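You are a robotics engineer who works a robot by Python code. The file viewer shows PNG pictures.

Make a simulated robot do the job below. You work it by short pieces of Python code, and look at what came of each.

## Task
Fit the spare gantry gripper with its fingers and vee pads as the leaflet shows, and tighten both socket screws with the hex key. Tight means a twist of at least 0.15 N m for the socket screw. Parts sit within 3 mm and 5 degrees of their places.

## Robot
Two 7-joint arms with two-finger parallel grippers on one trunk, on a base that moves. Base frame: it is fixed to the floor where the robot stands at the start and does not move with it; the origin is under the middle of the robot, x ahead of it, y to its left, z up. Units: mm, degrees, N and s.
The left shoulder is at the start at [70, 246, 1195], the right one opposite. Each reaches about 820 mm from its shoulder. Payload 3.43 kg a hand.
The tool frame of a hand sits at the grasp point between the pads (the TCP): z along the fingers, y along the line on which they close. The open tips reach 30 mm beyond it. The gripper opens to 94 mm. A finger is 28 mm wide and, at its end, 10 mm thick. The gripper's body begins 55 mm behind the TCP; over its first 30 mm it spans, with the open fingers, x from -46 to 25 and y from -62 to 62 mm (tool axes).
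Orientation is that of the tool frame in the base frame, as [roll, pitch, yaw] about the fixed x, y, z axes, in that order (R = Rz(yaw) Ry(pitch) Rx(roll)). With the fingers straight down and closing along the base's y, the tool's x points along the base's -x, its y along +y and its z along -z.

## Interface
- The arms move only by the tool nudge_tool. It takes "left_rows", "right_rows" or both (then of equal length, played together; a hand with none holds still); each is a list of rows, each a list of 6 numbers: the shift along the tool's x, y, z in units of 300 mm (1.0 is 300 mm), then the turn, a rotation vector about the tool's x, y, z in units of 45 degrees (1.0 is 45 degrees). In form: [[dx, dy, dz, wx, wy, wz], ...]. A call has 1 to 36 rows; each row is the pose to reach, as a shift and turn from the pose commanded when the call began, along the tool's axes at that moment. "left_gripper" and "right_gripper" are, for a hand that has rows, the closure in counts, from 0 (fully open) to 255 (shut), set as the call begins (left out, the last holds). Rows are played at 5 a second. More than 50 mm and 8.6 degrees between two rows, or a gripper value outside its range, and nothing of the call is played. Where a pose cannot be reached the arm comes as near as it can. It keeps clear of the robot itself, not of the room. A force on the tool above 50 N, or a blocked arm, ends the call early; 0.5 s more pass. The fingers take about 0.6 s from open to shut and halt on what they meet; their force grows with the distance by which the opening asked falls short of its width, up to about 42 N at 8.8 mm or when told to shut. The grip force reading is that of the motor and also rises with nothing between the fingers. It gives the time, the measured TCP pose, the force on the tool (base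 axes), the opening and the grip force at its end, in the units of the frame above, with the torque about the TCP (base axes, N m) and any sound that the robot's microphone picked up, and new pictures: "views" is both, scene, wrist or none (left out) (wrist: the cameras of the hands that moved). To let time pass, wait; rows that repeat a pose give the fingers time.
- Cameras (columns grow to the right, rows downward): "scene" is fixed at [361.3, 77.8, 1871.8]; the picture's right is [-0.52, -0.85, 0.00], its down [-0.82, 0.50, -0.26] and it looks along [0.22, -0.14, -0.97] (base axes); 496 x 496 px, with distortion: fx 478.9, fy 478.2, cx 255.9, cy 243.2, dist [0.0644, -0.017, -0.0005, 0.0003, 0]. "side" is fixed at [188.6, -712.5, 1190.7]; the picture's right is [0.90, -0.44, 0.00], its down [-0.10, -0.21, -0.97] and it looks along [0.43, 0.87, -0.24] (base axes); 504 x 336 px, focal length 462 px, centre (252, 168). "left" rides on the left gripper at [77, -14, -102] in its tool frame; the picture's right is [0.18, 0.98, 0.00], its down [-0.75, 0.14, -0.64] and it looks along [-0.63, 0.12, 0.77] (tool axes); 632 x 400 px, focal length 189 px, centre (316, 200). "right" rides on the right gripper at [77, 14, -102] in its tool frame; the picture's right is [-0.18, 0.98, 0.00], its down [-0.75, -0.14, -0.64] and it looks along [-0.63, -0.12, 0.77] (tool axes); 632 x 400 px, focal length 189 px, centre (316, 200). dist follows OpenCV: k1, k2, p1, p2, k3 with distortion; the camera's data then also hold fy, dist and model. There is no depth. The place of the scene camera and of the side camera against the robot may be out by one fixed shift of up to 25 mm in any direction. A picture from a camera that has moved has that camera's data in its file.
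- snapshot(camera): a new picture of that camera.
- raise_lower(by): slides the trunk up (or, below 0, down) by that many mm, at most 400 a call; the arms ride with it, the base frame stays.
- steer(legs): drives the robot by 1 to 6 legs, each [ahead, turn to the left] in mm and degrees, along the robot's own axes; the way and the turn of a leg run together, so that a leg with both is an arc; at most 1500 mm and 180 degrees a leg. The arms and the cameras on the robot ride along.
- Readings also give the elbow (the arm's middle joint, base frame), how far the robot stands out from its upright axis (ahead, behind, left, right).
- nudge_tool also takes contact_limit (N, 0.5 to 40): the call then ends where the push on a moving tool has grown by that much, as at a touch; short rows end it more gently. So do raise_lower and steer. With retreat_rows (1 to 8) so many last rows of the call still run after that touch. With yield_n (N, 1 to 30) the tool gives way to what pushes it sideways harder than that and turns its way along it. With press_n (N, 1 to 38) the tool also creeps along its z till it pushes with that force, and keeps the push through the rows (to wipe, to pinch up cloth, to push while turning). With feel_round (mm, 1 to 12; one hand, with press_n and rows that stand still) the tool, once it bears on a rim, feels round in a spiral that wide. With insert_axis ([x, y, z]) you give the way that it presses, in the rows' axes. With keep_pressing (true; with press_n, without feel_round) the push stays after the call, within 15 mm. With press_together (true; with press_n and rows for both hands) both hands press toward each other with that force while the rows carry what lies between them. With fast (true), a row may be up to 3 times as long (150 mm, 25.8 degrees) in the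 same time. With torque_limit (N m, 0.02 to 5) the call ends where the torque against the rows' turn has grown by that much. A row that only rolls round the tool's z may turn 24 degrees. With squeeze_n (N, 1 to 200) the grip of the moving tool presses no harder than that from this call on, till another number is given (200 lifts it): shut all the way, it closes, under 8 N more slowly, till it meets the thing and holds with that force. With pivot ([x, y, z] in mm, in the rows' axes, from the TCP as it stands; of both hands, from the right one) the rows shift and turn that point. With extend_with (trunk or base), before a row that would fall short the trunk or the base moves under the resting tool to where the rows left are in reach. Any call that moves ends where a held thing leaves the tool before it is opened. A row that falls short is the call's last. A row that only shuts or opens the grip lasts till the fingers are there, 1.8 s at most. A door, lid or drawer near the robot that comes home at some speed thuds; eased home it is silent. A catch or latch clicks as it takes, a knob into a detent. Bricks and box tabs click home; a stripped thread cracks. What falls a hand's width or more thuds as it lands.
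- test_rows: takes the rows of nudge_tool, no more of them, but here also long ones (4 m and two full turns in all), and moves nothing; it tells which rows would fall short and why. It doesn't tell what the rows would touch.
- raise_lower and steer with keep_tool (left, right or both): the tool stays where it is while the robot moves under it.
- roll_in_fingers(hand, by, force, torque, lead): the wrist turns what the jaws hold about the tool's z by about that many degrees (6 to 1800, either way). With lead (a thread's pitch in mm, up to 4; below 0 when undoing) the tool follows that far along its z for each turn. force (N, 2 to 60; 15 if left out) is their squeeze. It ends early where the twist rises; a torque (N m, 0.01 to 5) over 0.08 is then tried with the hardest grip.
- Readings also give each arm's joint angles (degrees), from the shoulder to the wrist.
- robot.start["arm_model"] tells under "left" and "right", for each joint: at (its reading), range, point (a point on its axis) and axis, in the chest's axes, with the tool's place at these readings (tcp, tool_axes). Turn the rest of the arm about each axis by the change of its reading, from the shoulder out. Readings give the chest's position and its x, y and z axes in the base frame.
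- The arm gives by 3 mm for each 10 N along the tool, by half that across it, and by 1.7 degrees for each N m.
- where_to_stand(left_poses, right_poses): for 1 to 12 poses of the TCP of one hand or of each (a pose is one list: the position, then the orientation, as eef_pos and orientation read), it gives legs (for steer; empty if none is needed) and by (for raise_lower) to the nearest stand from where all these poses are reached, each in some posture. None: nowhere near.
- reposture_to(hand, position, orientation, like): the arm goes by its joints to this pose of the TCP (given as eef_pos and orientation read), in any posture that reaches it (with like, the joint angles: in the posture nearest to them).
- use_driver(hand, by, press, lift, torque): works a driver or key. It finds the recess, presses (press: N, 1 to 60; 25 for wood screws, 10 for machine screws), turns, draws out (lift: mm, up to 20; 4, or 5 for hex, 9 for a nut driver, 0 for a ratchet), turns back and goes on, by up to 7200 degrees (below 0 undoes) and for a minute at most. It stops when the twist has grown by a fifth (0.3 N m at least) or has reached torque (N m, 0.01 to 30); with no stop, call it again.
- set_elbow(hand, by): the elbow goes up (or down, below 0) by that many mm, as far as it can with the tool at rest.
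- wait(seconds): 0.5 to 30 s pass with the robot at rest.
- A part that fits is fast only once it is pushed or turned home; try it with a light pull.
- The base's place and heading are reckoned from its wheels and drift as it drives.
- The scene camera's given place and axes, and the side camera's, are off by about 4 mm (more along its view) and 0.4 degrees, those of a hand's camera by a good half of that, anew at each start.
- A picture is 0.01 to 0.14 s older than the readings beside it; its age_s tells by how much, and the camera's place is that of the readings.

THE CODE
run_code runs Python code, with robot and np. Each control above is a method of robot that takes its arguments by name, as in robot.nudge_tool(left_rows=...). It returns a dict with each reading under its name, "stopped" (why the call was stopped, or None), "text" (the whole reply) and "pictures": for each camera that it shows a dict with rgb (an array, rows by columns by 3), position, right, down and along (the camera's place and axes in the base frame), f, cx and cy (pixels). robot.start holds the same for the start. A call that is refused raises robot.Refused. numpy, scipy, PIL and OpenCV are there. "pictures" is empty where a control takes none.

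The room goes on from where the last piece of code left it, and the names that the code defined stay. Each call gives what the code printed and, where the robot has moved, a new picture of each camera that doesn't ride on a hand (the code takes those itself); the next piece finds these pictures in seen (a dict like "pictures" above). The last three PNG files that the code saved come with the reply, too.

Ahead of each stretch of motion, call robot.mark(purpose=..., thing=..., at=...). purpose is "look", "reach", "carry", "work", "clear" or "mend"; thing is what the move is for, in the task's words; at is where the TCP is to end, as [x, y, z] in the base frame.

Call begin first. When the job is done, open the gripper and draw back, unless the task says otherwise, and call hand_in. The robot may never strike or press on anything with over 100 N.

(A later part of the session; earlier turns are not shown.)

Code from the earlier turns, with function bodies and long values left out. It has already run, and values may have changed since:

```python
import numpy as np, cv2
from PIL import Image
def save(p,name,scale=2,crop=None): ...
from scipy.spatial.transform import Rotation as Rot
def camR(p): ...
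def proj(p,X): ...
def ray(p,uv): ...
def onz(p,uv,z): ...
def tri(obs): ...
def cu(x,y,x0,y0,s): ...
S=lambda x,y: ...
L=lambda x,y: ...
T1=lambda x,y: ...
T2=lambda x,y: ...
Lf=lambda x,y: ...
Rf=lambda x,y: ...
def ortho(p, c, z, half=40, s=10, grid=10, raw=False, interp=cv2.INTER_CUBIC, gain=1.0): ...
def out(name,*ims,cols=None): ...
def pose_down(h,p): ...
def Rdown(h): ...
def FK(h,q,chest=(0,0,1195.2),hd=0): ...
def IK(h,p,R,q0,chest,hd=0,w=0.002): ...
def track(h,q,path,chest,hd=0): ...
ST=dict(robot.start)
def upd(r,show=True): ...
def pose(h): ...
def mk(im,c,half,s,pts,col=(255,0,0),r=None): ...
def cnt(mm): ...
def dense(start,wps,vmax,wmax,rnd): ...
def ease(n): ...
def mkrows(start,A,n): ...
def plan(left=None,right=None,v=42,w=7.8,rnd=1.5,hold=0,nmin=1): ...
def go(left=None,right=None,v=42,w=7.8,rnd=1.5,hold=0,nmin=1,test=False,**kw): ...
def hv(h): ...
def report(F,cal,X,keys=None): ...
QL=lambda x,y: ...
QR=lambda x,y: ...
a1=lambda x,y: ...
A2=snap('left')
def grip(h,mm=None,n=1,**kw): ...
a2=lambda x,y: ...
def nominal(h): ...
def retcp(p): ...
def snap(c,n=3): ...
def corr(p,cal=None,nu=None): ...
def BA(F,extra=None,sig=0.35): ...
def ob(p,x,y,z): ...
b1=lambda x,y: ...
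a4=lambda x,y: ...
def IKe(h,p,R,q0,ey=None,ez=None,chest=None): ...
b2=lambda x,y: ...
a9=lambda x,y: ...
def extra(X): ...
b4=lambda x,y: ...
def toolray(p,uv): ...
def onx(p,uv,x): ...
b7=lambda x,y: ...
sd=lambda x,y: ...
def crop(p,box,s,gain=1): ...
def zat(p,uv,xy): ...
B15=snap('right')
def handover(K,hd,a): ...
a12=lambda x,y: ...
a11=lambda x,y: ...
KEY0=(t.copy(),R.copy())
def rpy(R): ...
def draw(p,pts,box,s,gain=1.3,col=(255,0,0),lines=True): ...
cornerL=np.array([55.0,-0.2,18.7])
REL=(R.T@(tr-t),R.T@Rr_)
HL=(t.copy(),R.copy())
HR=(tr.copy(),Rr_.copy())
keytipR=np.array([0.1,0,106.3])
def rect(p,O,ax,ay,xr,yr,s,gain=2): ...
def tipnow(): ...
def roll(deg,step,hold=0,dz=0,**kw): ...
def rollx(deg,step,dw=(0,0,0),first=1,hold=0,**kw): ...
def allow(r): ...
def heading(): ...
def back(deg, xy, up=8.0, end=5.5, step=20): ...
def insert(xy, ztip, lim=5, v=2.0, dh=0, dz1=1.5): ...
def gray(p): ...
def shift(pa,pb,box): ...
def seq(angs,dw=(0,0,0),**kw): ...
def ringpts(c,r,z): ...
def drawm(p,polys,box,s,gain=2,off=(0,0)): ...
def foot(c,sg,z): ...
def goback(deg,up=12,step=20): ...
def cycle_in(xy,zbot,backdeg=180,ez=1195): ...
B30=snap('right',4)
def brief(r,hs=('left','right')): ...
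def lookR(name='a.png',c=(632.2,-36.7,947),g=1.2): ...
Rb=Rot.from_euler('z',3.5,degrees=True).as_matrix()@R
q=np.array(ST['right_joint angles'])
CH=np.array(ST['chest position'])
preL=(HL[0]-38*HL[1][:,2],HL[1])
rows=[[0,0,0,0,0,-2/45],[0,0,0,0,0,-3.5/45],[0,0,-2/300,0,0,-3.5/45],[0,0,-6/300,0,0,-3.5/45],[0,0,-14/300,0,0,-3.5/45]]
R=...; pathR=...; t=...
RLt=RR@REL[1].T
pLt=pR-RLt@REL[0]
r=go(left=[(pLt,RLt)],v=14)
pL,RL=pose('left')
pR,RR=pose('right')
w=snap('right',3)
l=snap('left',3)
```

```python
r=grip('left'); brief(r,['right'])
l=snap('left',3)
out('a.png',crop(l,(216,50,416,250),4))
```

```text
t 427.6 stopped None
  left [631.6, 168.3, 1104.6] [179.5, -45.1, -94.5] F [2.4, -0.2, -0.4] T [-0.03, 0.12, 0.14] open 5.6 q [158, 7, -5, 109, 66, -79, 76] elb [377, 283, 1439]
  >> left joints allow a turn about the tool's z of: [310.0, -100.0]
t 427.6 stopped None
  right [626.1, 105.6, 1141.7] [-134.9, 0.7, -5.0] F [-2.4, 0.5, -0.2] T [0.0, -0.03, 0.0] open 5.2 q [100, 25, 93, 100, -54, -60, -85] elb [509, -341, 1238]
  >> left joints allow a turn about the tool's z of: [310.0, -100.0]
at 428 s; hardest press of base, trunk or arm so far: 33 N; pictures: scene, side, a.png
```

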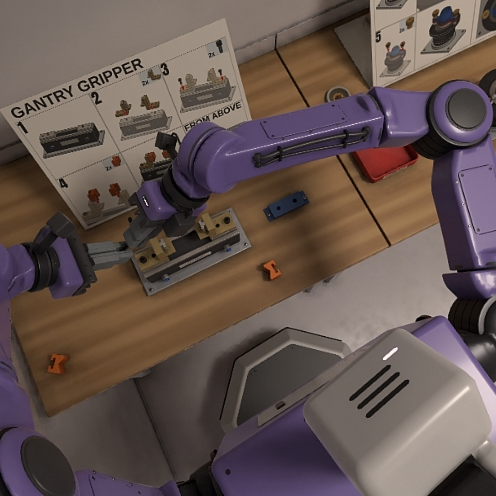

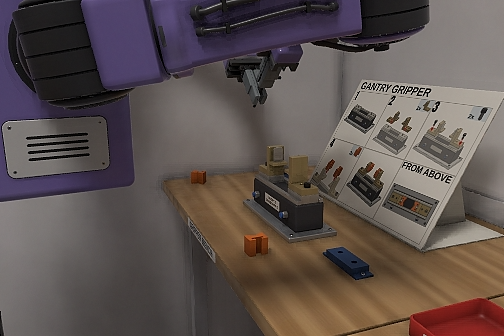

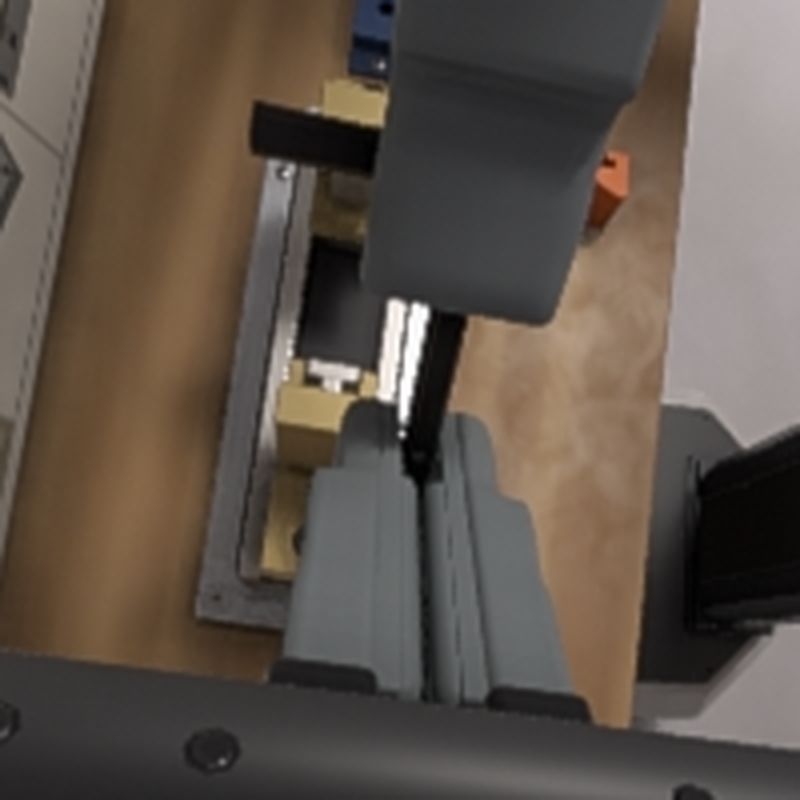

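```python
robot.mark(purpose="clear",thing="hex key",at=[624,75,1172])
rows=[[0]*6,[0]*6,[0,0,-4/300,0,0,0],[0,0,-16/300,0,0,0],[0,0,-32/300,0,0,0],[0,0,-44/300,0,0,0]]
r=upd(robot.nudge_tool(right_rows=rows,right_gripper=cnt(26)),False); brief(r); print(r['left_grip_force'])
l=snap('left',3); w=snap('right',3)
ck=np.array([cornerL,cornerL+[-93,0,0]]); pL,RL=pose('left')
pol1=[[pL+RL@(cornerL+np.array(d)) for d in([-93,0,0],[0,0,0],[0,-30,0])]]
out('a.png',drawm(l,pol1,np.array((216,30,416,230)),4,1),drawm(w,pol1,np.array((216,30,416,230)),4,1))
CH=np.array(ST['chest position'])
hovL=(KEY0[0]+[0,0,35],KEY0[1])
pathL=[(np.array([690,250,1050.]),Rot.from_euler('xyz',[180,-18,-94.8],degrees=True).as_matrix()),(KEY0[0]+[-5,-5,80],KEY0[1]),hovL]
track('left',np.array(ST['left_joint angles']),pathL+[KEY0],CH)
P1=np.array([510.3,-70,878]); 
pathR=[(np.array([570,0,1110.]),Rot.from_euler('xyz',[-165,0,-45],degrees=True).as_matrix()),(np.array([510.3,-66,1000.]),Rdown(268)),(np.array([510.3,-66,935.]),Rdown(268))]
track('right',np.array(ST['right_joint angles']),pathR+[(np.array([510.3,-66,886.]),Rdown(268)),(np.array([560,-30,1040.]),Rdown(265)),(np.array([637,22,1030.]),Rdown(265)),(np.array([637,22,997.]),Rdown(265))],CH)
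go(left=pathL,right=pathR,test=True)
```

```text
t 429.5 stopped None
  left [630.7, 168.9, 1104.7] [179.7, -44.9, -95.0] F [-0.4, 0.9, -0.2] T [0.0, 0.0, -0.01] open 5.6 q [158, 7, -5, 109, 66, -79, 76] elb [375, 283, 1438]
  right [625.9, 74.5, 1170.8] [-134.8, 0.6, -4.9] F [-0.2, 0.0, 0.1] T [-0.02, 0.01, 0.01] open 26.4 q [103, 30, 96, 102, -49, -65, -86] elb [495, -364, 1246]
  >> right joints allow a turn about the tool's z of: [330.0, -100.0]
42.1
left [ 690.  250. 1050.] err 0.0 q [146.  -5. -14.  96.  54. -73.  77.] elbow [ 422.  226. 1408.]
left [764. 328. 966.] err 0.0 q [124.  -8. -23.  75.  46. -65.  79.] elbow [ 493.  219. 1322.]
left [770. 333. 921.] err 0.0 q [117.  -6. -23.  71.  46. -61.  77.] elbow [ 507.  227. 1293.]
left [770. 333. 886.] err 0.0 q [113.  -5. -23.  69.  46. -58.  76.] elbow [ 515.  230. 1271.]
right [ 570.    0. 1110.] err 0.0 q [127.  28.  74. 116. -46. -80. -29.] elbow [ 457. -358. 1340.]
right [ 510.  -66. 1000.] err 0.0 q [132.  27.  55. 129. -46. -69.  15.] elbow [ 450. -355. 1351.]
right [510. -66. 935.] err 0.0 q [124.  22.  50. 127. -60. -61.  18.] elbow [ 478. -336. 1323.]
right [510. -66. 886.] err 0.0 q [118.  19.  46. 125. -69. -56.  21.] elbow [ 496. -320. 1296.]
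right [ 560.  -30. 1040.] err 0.0 q [130.  21.  60. 114. -36. -78.  13.] elbow [ 461. -326. 1353.]
right [ 637.   22. 1030.] err 0.0 q [121.   9.  61.  91. -34. -82.   7.] elbow [ 494. -264. 1321.]
right [637.  22. 997.] err 0.0 q [118.   8.  60.  91. -38. -78.   6.] elbow [ 501. -261. 1307.]
17 every row is in reach
at 429 s; hardest press of base, trunk or arm so far: 33 N; pictures: scene, side, a.png
```

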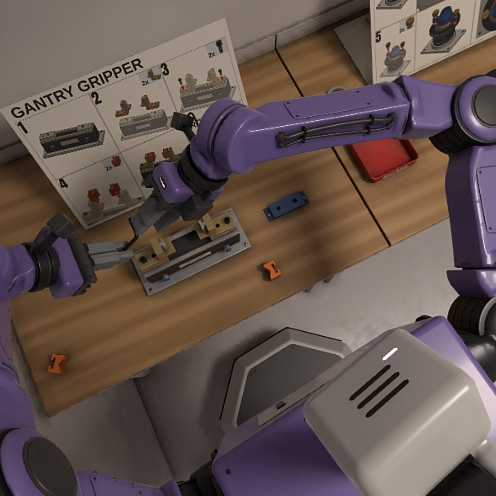

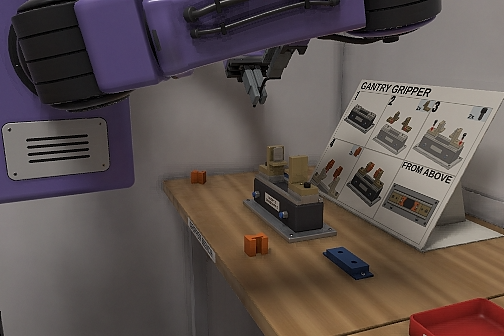

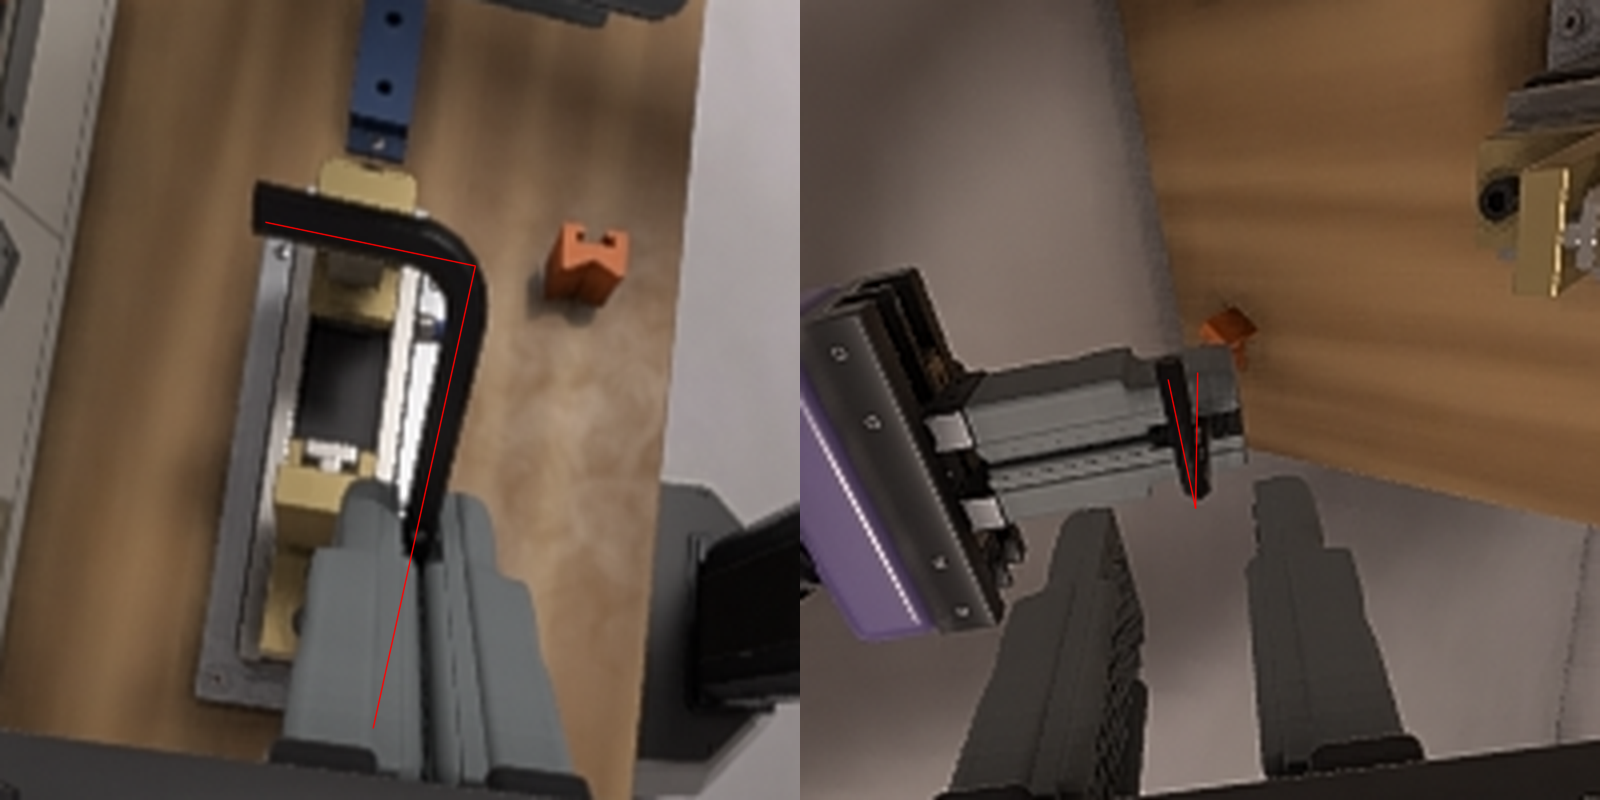

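```python
robot.mark(purpose="carry",thing="hex key",at=[769.5,333,921])
pathR=[(np.array([570,0,1110.]),Rot.from_euler('xyz',[-165,0,-45],degrees=True).as_matrix()),(np.array([512,-64,1000.]),Rdown(268)),(np.array([510.3,-66,935.]),Rdown(268))]
r=go(left=pathL,right=pathR,right_gripper=cnt(52),nmin=19)
D1=snap('left',4); D2=snap('right',4)
out('a.png',crop(D1,(166,0,466,300),3,1.3),crop(D2,(216,50,416,250),4,1.3))
```

```text
t 433.7 stopped None
  left [769.2, 334.0, 919.8] [179.9, -0.4, -94.8] F [-0.3, 0.3, -0.5] T [0.02, 0.07, 0.03] open 5.6 q [117, -6, -23, 71, 47, -62, 76] elb [509, 226, 1295]
  right [507.3, -66.3, 935.9] [179.9, -0.2, -91.8] F [-0.4, -0.3, 0.4] T [-0.04, -0.03, -0.03] open 52.0 q [124, 22, 51, 128, -60, -62, 18] elb [478, -338, 1324]
  >> left joints allow a turn about the tool's z of: [300.0, -100.0]
  >> right joints allow a turn about the tool's z of: [220.0, -210.0]
at 434 s; hardest press of base, trunk or arm so far: 33 N; pictures: scene, side, a.png
```

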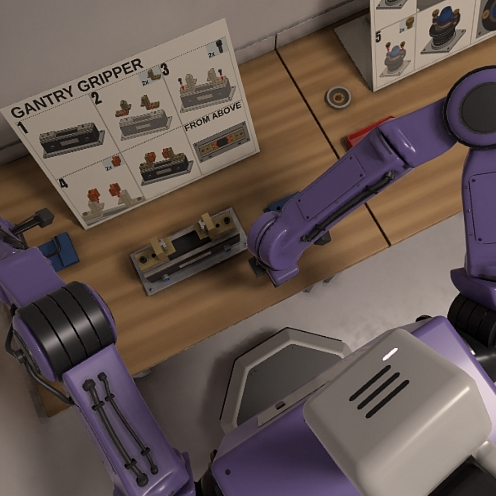

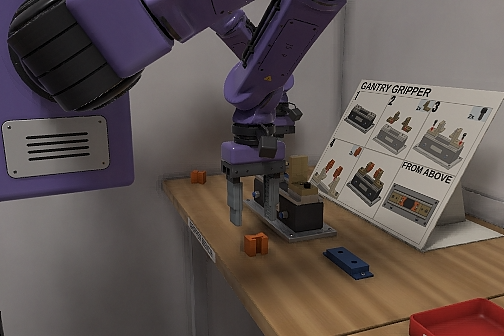

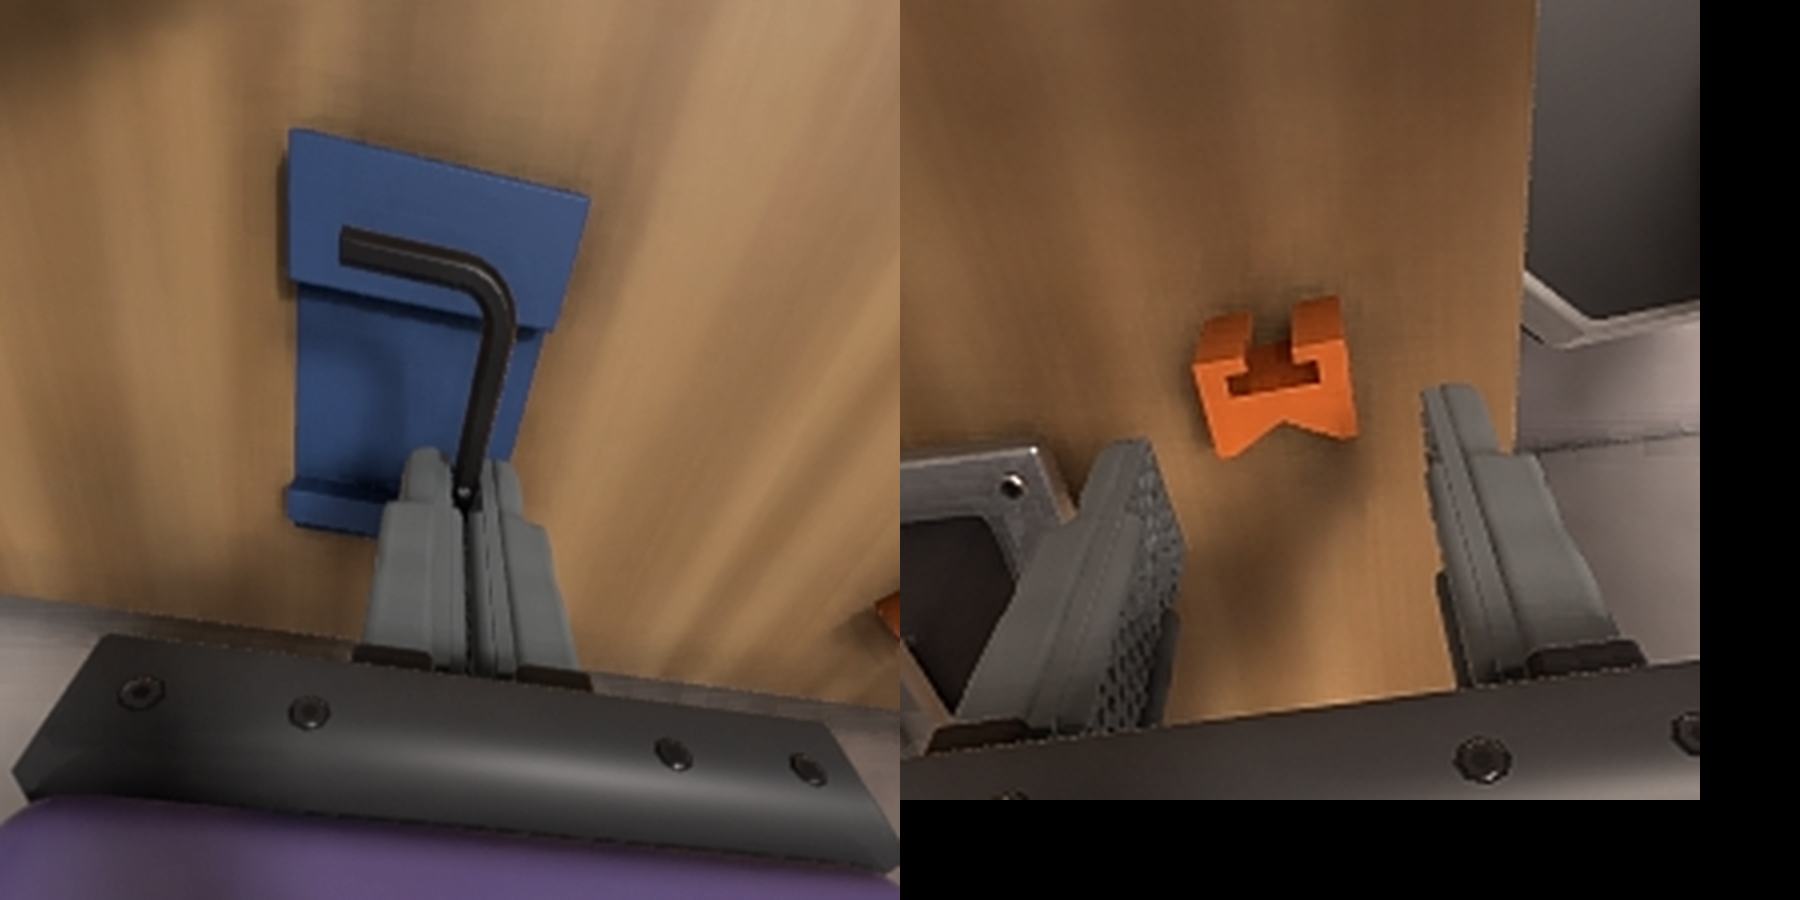

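```python
r=go(left=[(KEY0[0]+[0,1.5,8],KEY0[1])],v=14)
r=go(left=[(KEY0[0]+[0,1.5,-3],KEY0[1])],v=3,contact_limit=3)
D3=snap('left',4)
out('a.png',crop(D3,(216,30,416,230),4,1.3),ortho(corr(D2),(510,-70),878,30,14,10,1.3))
```

```text
t 434.9 stopped None
  left [769.9, 332.3, 896.0] [-179.7, 0.7, -94.3] F [0.1, 0.1, 0.5] T [0.03, 0.02, 0.01] open 5.6 q [114, -6, -23, 70, 46, -58, 76] elb [514, 225, 1280]
  >> left joints allow a turn about the tool's z of: [300.0, -100.0]
t 436.8 stopped stopped in row 7 (left hand): the force on the tool changed by as much as was asked; the commanded pose now lies on the row's line, as far along as the tool got
  left [769.7, 334.5, 884.3] [179.9, 0.1, -94.7] F [-0.9, 1.1, 0.0] T [-0.07, -0.03, 0.01] open 5.6 q [112, -5, -23, 69, 46, -58, 75] elb [516, 230, 1273]
  >> left joints allow a turn about the tool's z of: [300.0, -100.0]
at 437 s; hardest press of base, trunk or arm so far: 33 N; pictures: scene, side, a.png
```

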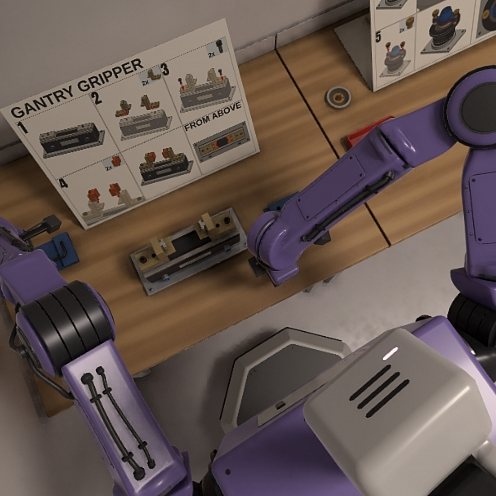

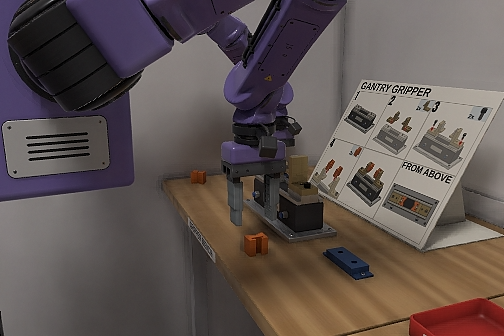

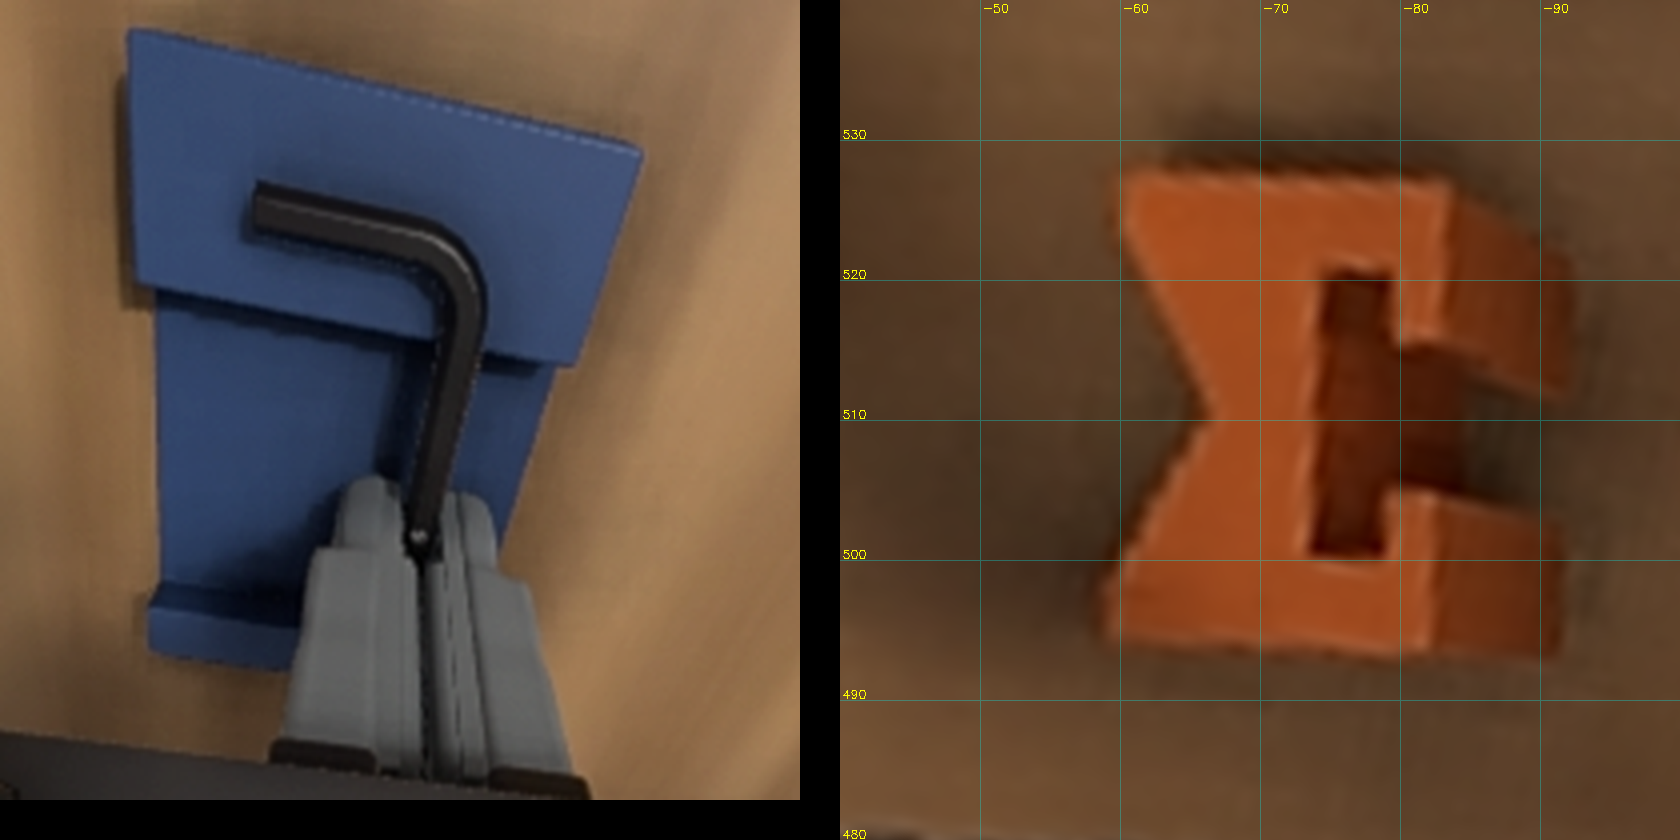

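```python
sc=snap('scene',4)
out('a.png',ortho(D1,(570,391),878,35,8,10,gain=1.8),ortho(D3,(570,391),878,35,8,10,gain=1.8),ortho(w,(570,391),878,35,8,10,gain=1.8))
Image.fromarray(crop(D1,(0,0,632,400),3,1.4)).save('b.png')
```

```text
at 437 s; hardest press of base, trunk or arm so far: 33 N; pictures: a.png, b.png
```

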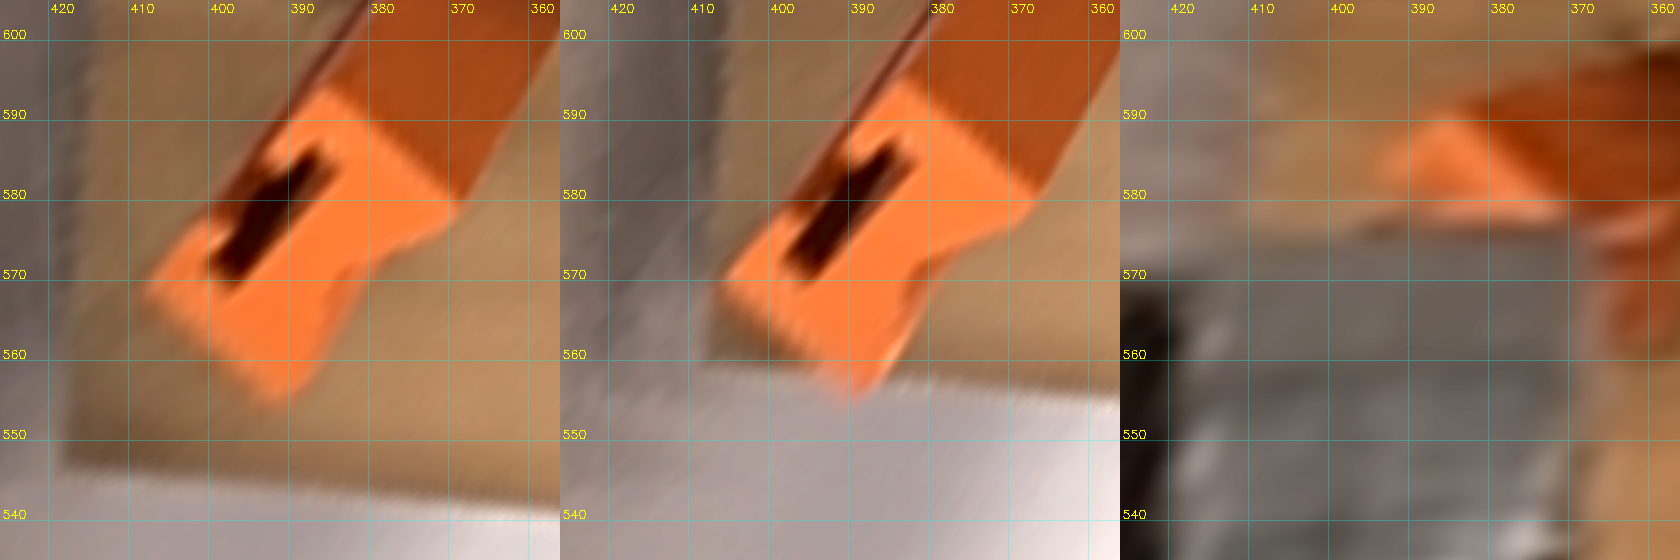

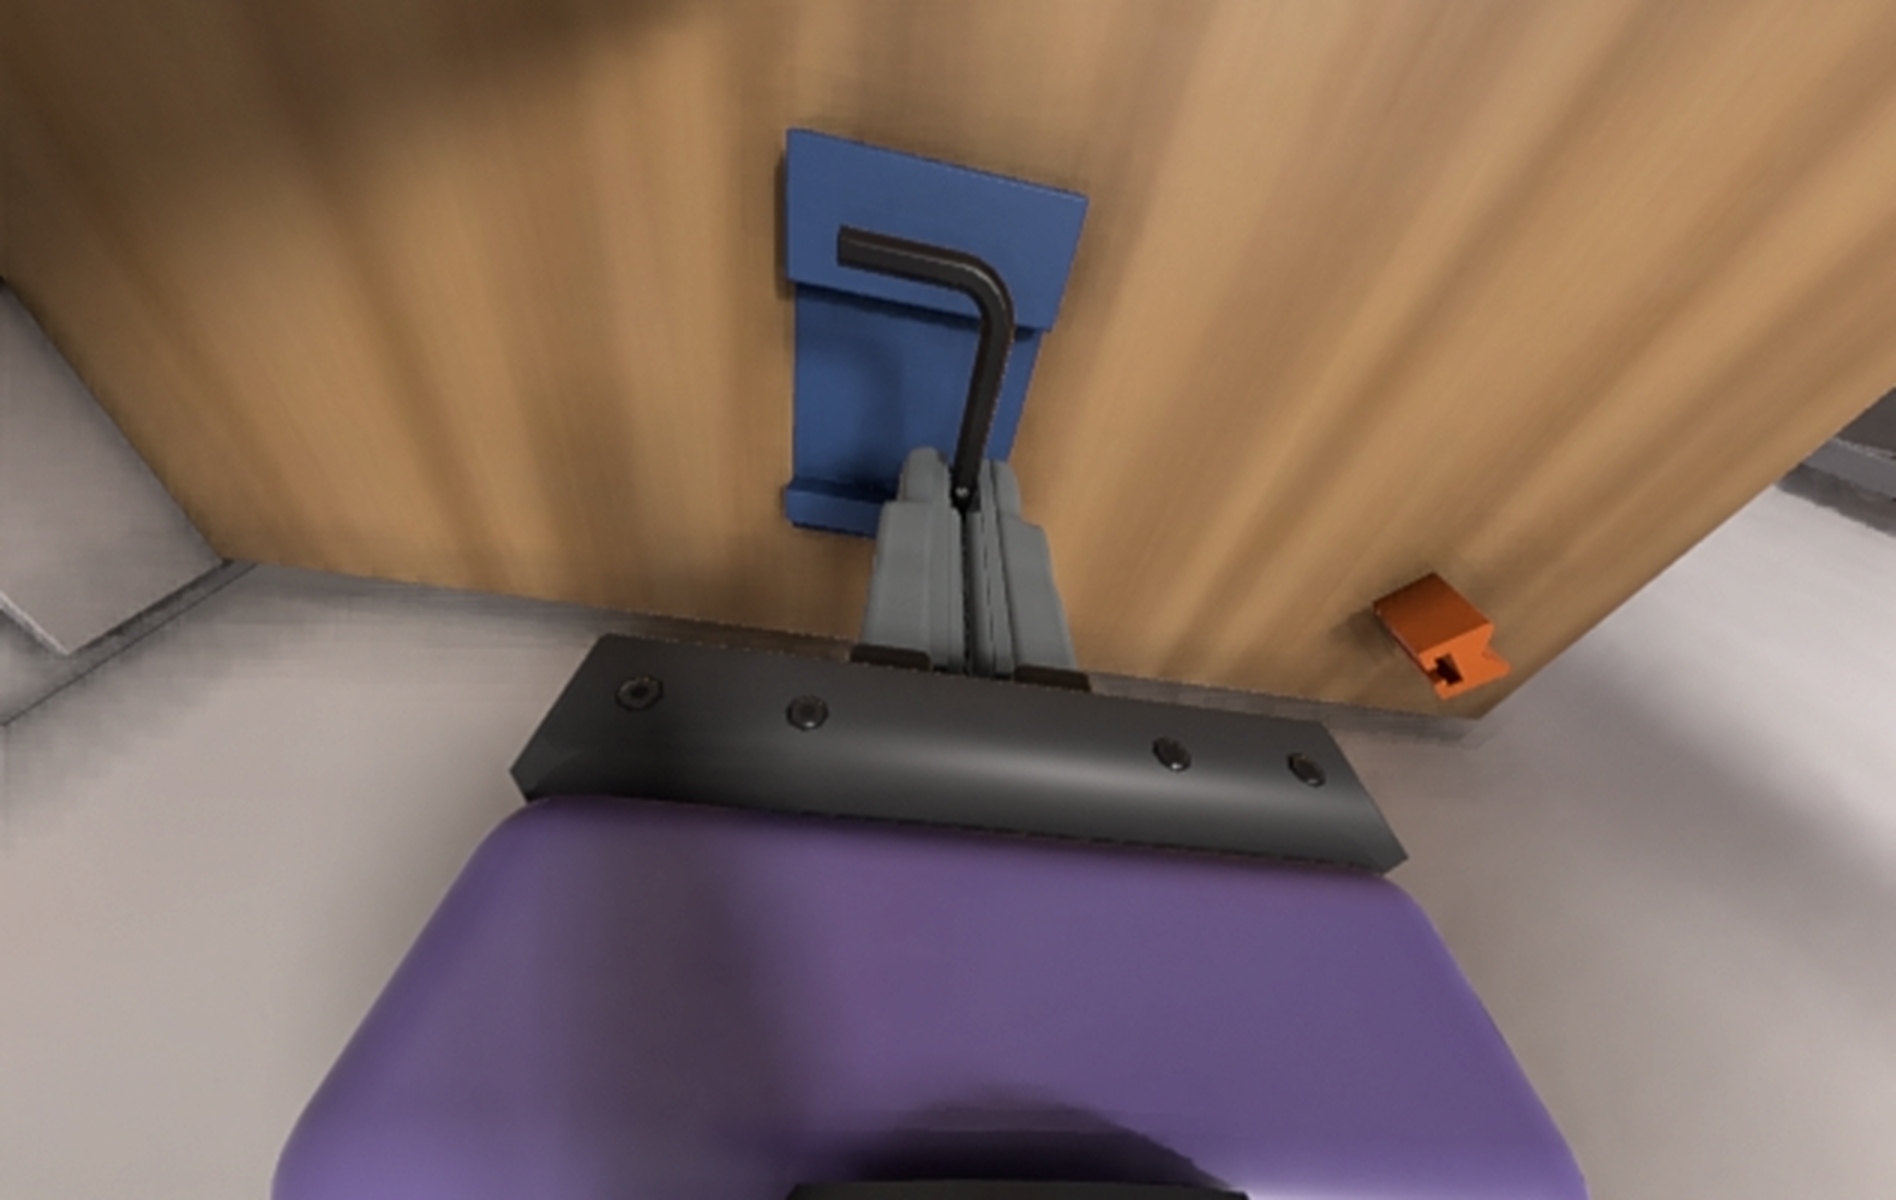

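```python
robot.mark(purpose="reach",thing="vee pad",at=[510.8,-66.5,885.5])
tL,RL=pose('left')
G1=(np.array([510.8,-66.5,885.5]),Rdown(267.9))
kl=plan(left=[(tL+[0,0,45],RL)],v=12)['left_rows']; kl=[[0.]*6]*2+kl
kr=plan(right=[(G1[0]+[0,0,25],G1[1]),G1],v=10,nmin=len(kl))['right_rows']
print(len(kl),len(kr))
while len(kl)<len(kr): kl.append(kl[-1])
r=upd(robot.nudge_tool(left_rows=kl,right_rows=kr,left_gripper=cnt(22)),False); brief(r)
D4=snap('left',3); D5=snap('right',4)
out('a.png',crop(D4,(216,30,416,230),4,1.3),ortho(D5,(510,-70),877.5,30,14,10,gain=1.3))
```

```text
8 8
t 438.7 stopped None
  left [767.9, 333.9, 929.9] [-180.0, 0.1, -94.7] F [0.1, 0.0, -0.3] T [-0.01, 0.0, 0.01] open 21.6 q [119, -6, -23, 72, 46, -62, 77] elb [506, 226, 1303]
  right [510.1, -67.3, 885.1] [179.9, -0.1, -91.8] F [-0.2, 0.3, -0.9] T [-0.02, 0.0, 0.03] open 52.0 q [117, 19, 46, 124, -70, -57, 20] elb [494, -320, 1294]
  >> left joints allow a turn about the tool's z of: [300.0, -100.0]
  >> right joints allow a turn about the tool's z of: [200.0, -200.0]
at 439 s; hardest press of base, trunk or arm so far: 33 N; pictures: scene, side, a.png
```

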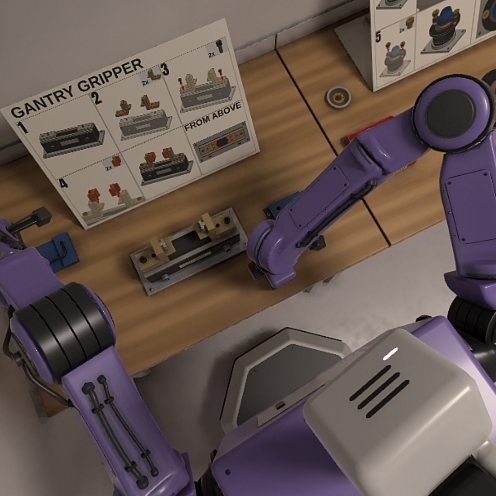

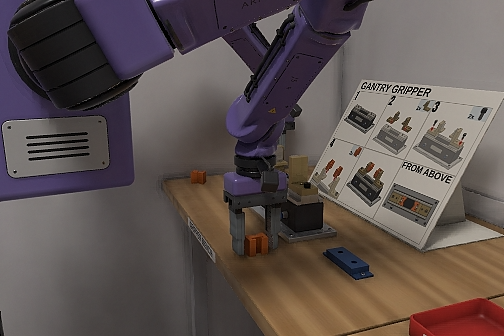

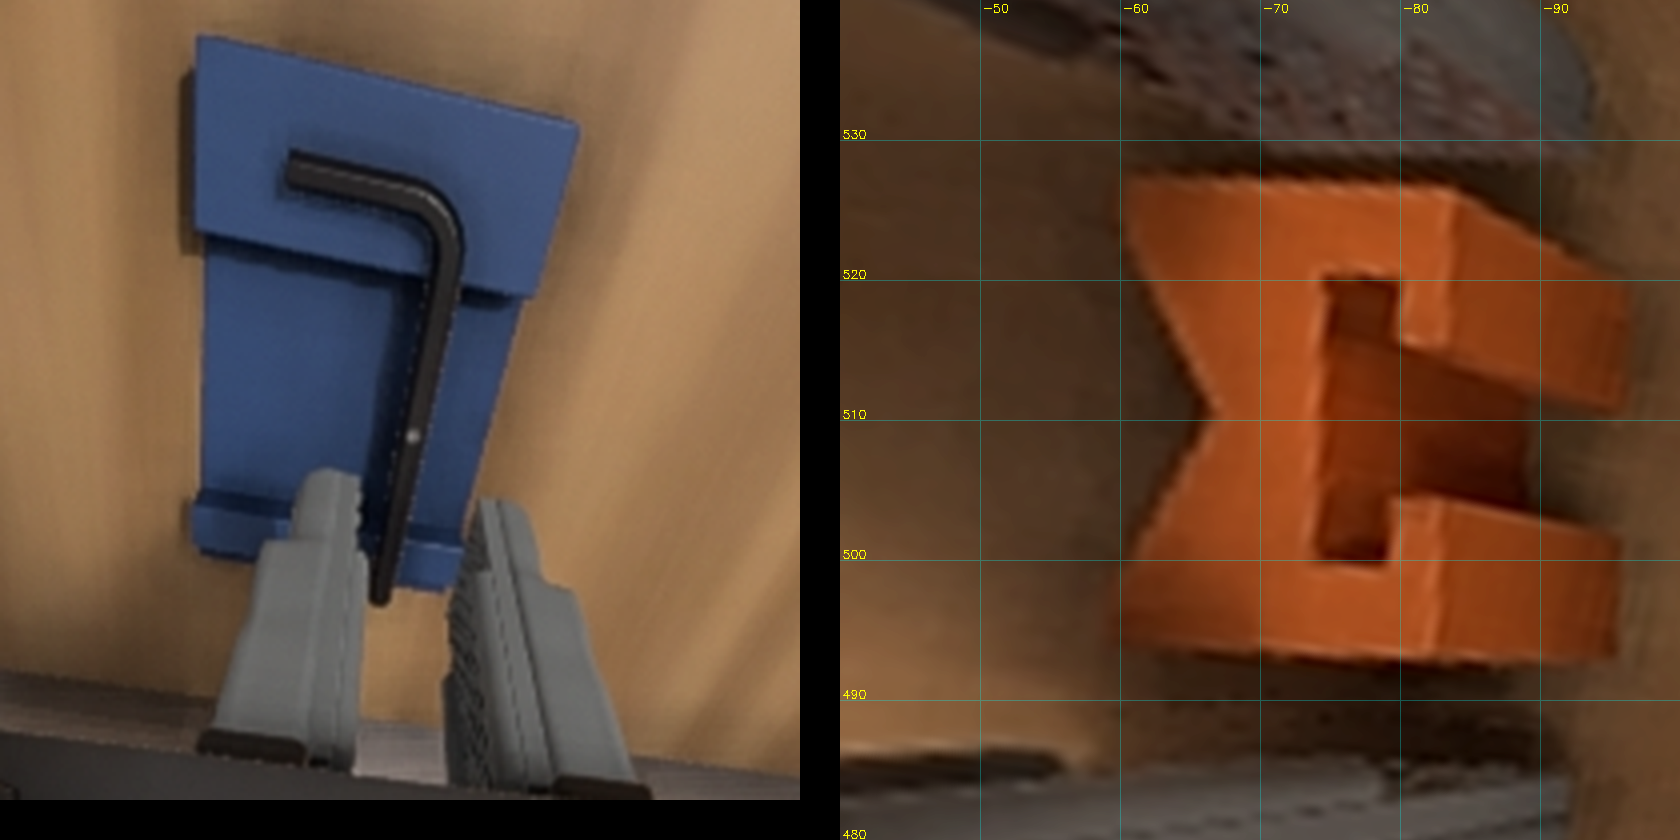

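```python
hb=85.1
dR=np.array([634,-16.]); dL=np.array([645.1,122.])
cR=dR+23*hv(hb)[:2]; cL=dL-23*hv(hb)[:2]; print(cR,cL)
print(l['position'],w['position'])
out('a.png',ortho(l,cL,988,25,12,5,gain=1.2),ortho(w,cL,988,25,12,5,gain=1.5),ortho(l,cR,988,25,12,5,gain=1.5))
ims=[]
for n in ['B15','B30','A9','A2']:
    p=globals()[n]; print(n,p['name'],p['position'],p.get('tcp',[None])[0])
    ims.append(crop(p,(116,0,516,300),2,1.2))
out('b.png',*ims,cols=2)
```

```text
[635.96   6.92] [643.14  99.08]
[ 646.7   184.97 1231.25] [ 696.24  -14.07 1231.93]
B15 right [ 610.72   71.93 1105.61] [ 643.8  142.7 1003.5]
B30 right [ 663.62   65.23 1163.24] [ 646.8  140.8 1060.6]
A9 left [ 634.77  182.67 1143.77] [ 642.4  104.6 1041.9]
A2 left [ 445.1  -144.86  999.49] [ 522.4 -158.   897.6]
at 439 s; hardest press of base, trunk or arm so far: 33 N; pictures: a.png, b.png
```

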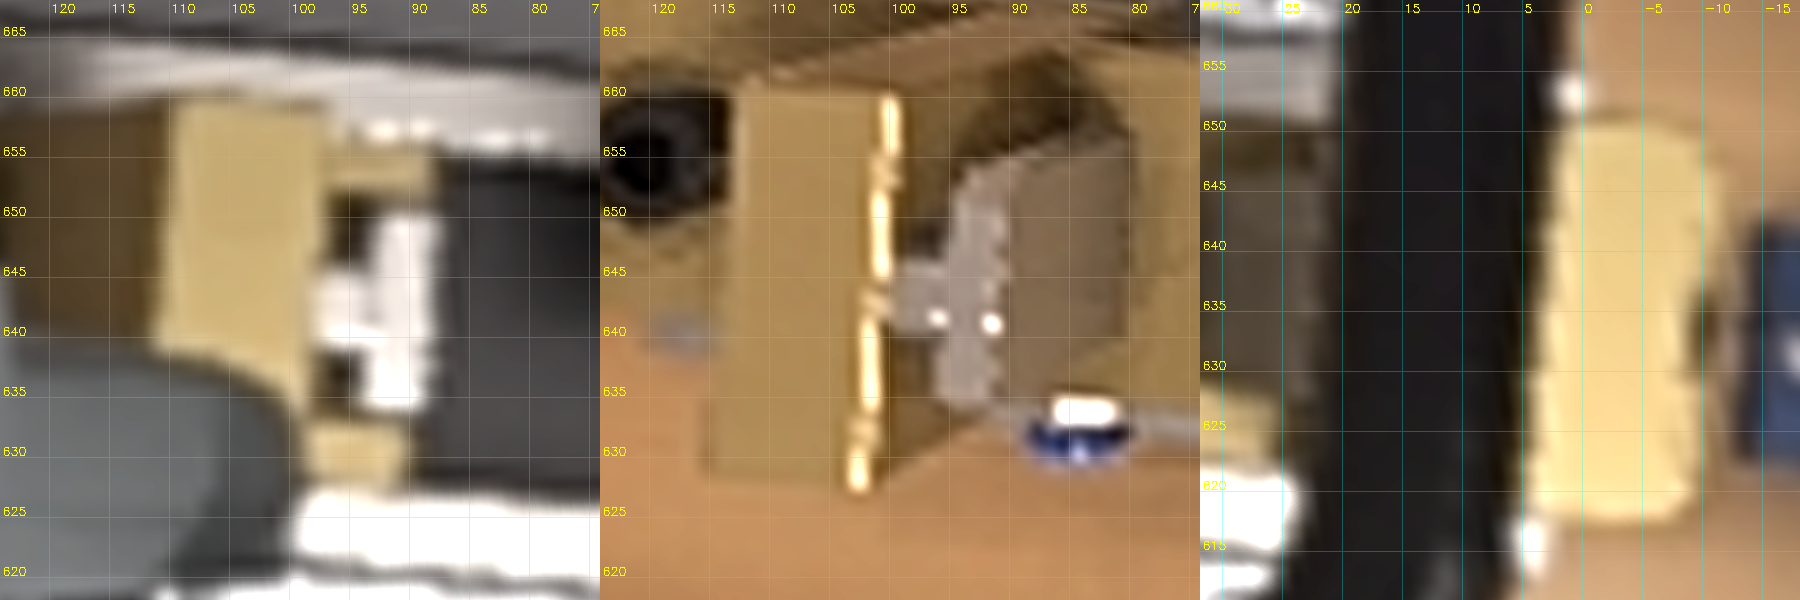

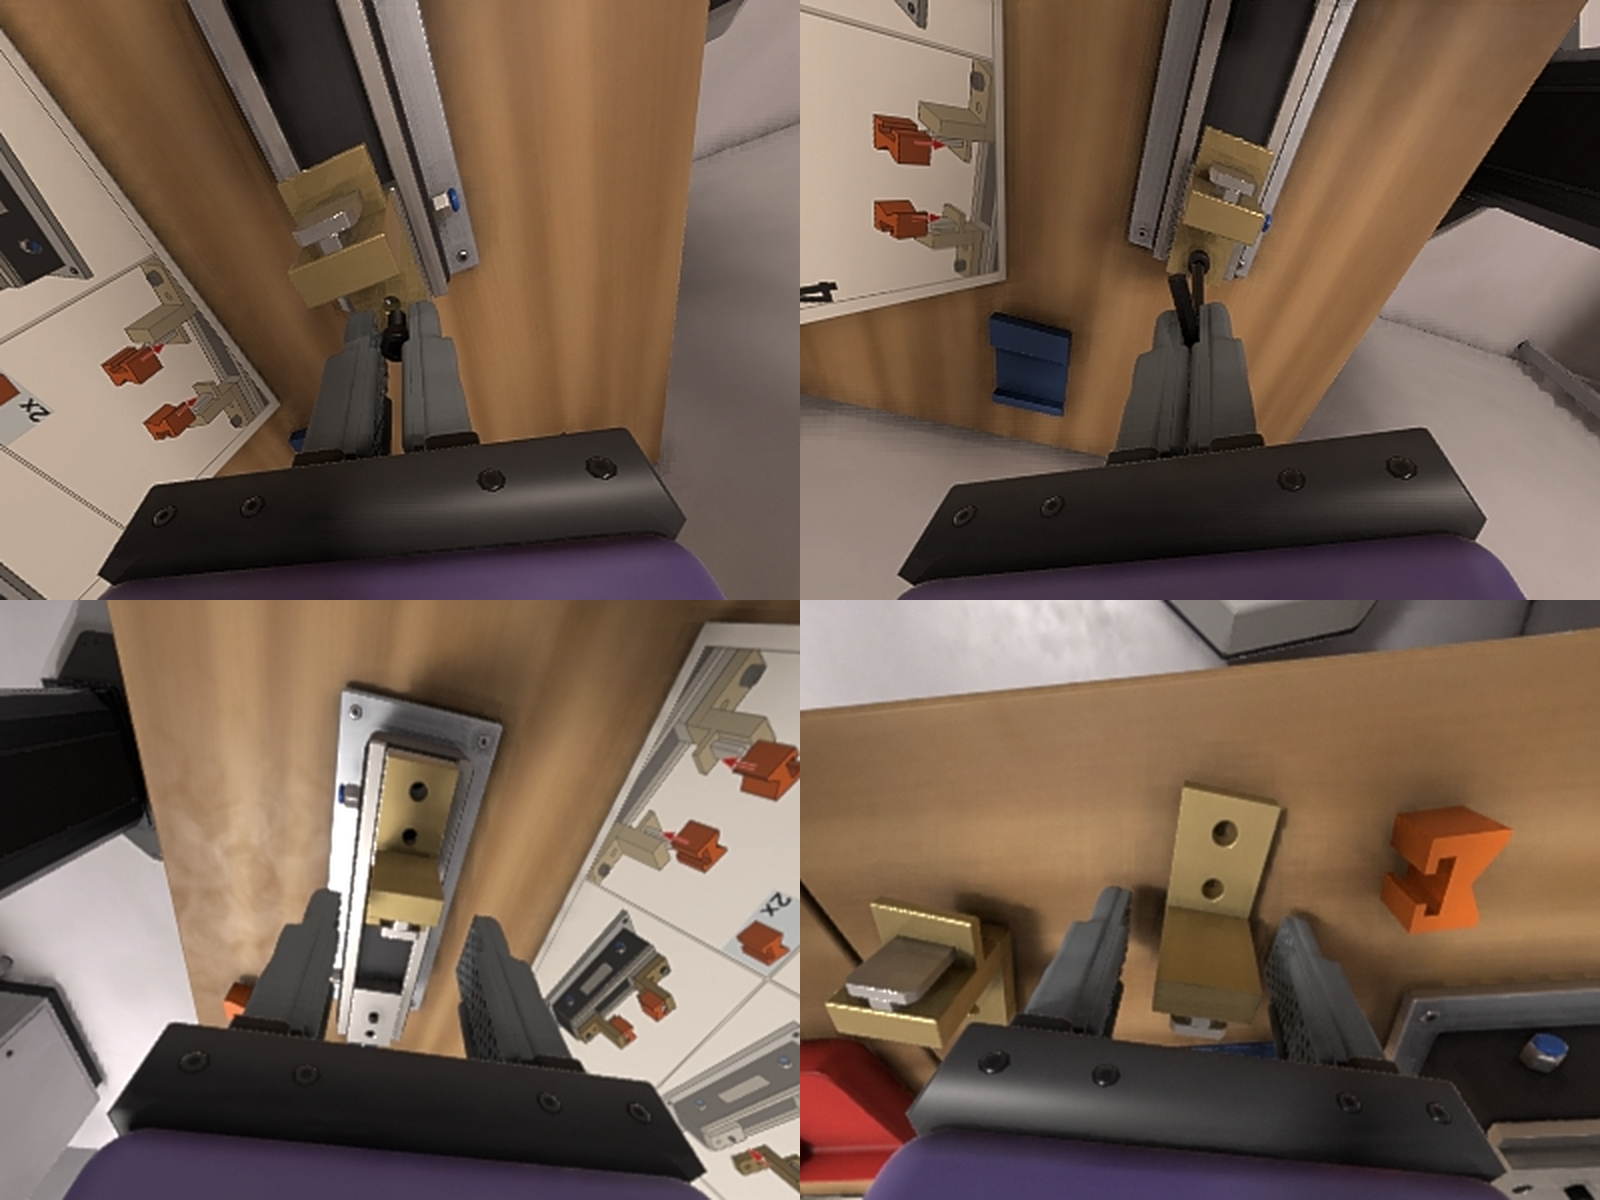

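```python
ims=[]
for z in (987,990):
    for p in (B15,B30,w):
        ims.append(ortho(p,cL+[0,-1],z,20,15,5,gain=1.5))
out('a.png',*ims,cols=3)
out('b.png',crop(B15,(250,85,330,165),11,1.5),crop(A2,(125,140,225,240),9,1.3))
```

```text
at 439 s; hardest press of base, trunk or arm so far: 33 N; pictures: a.png, b.png
```

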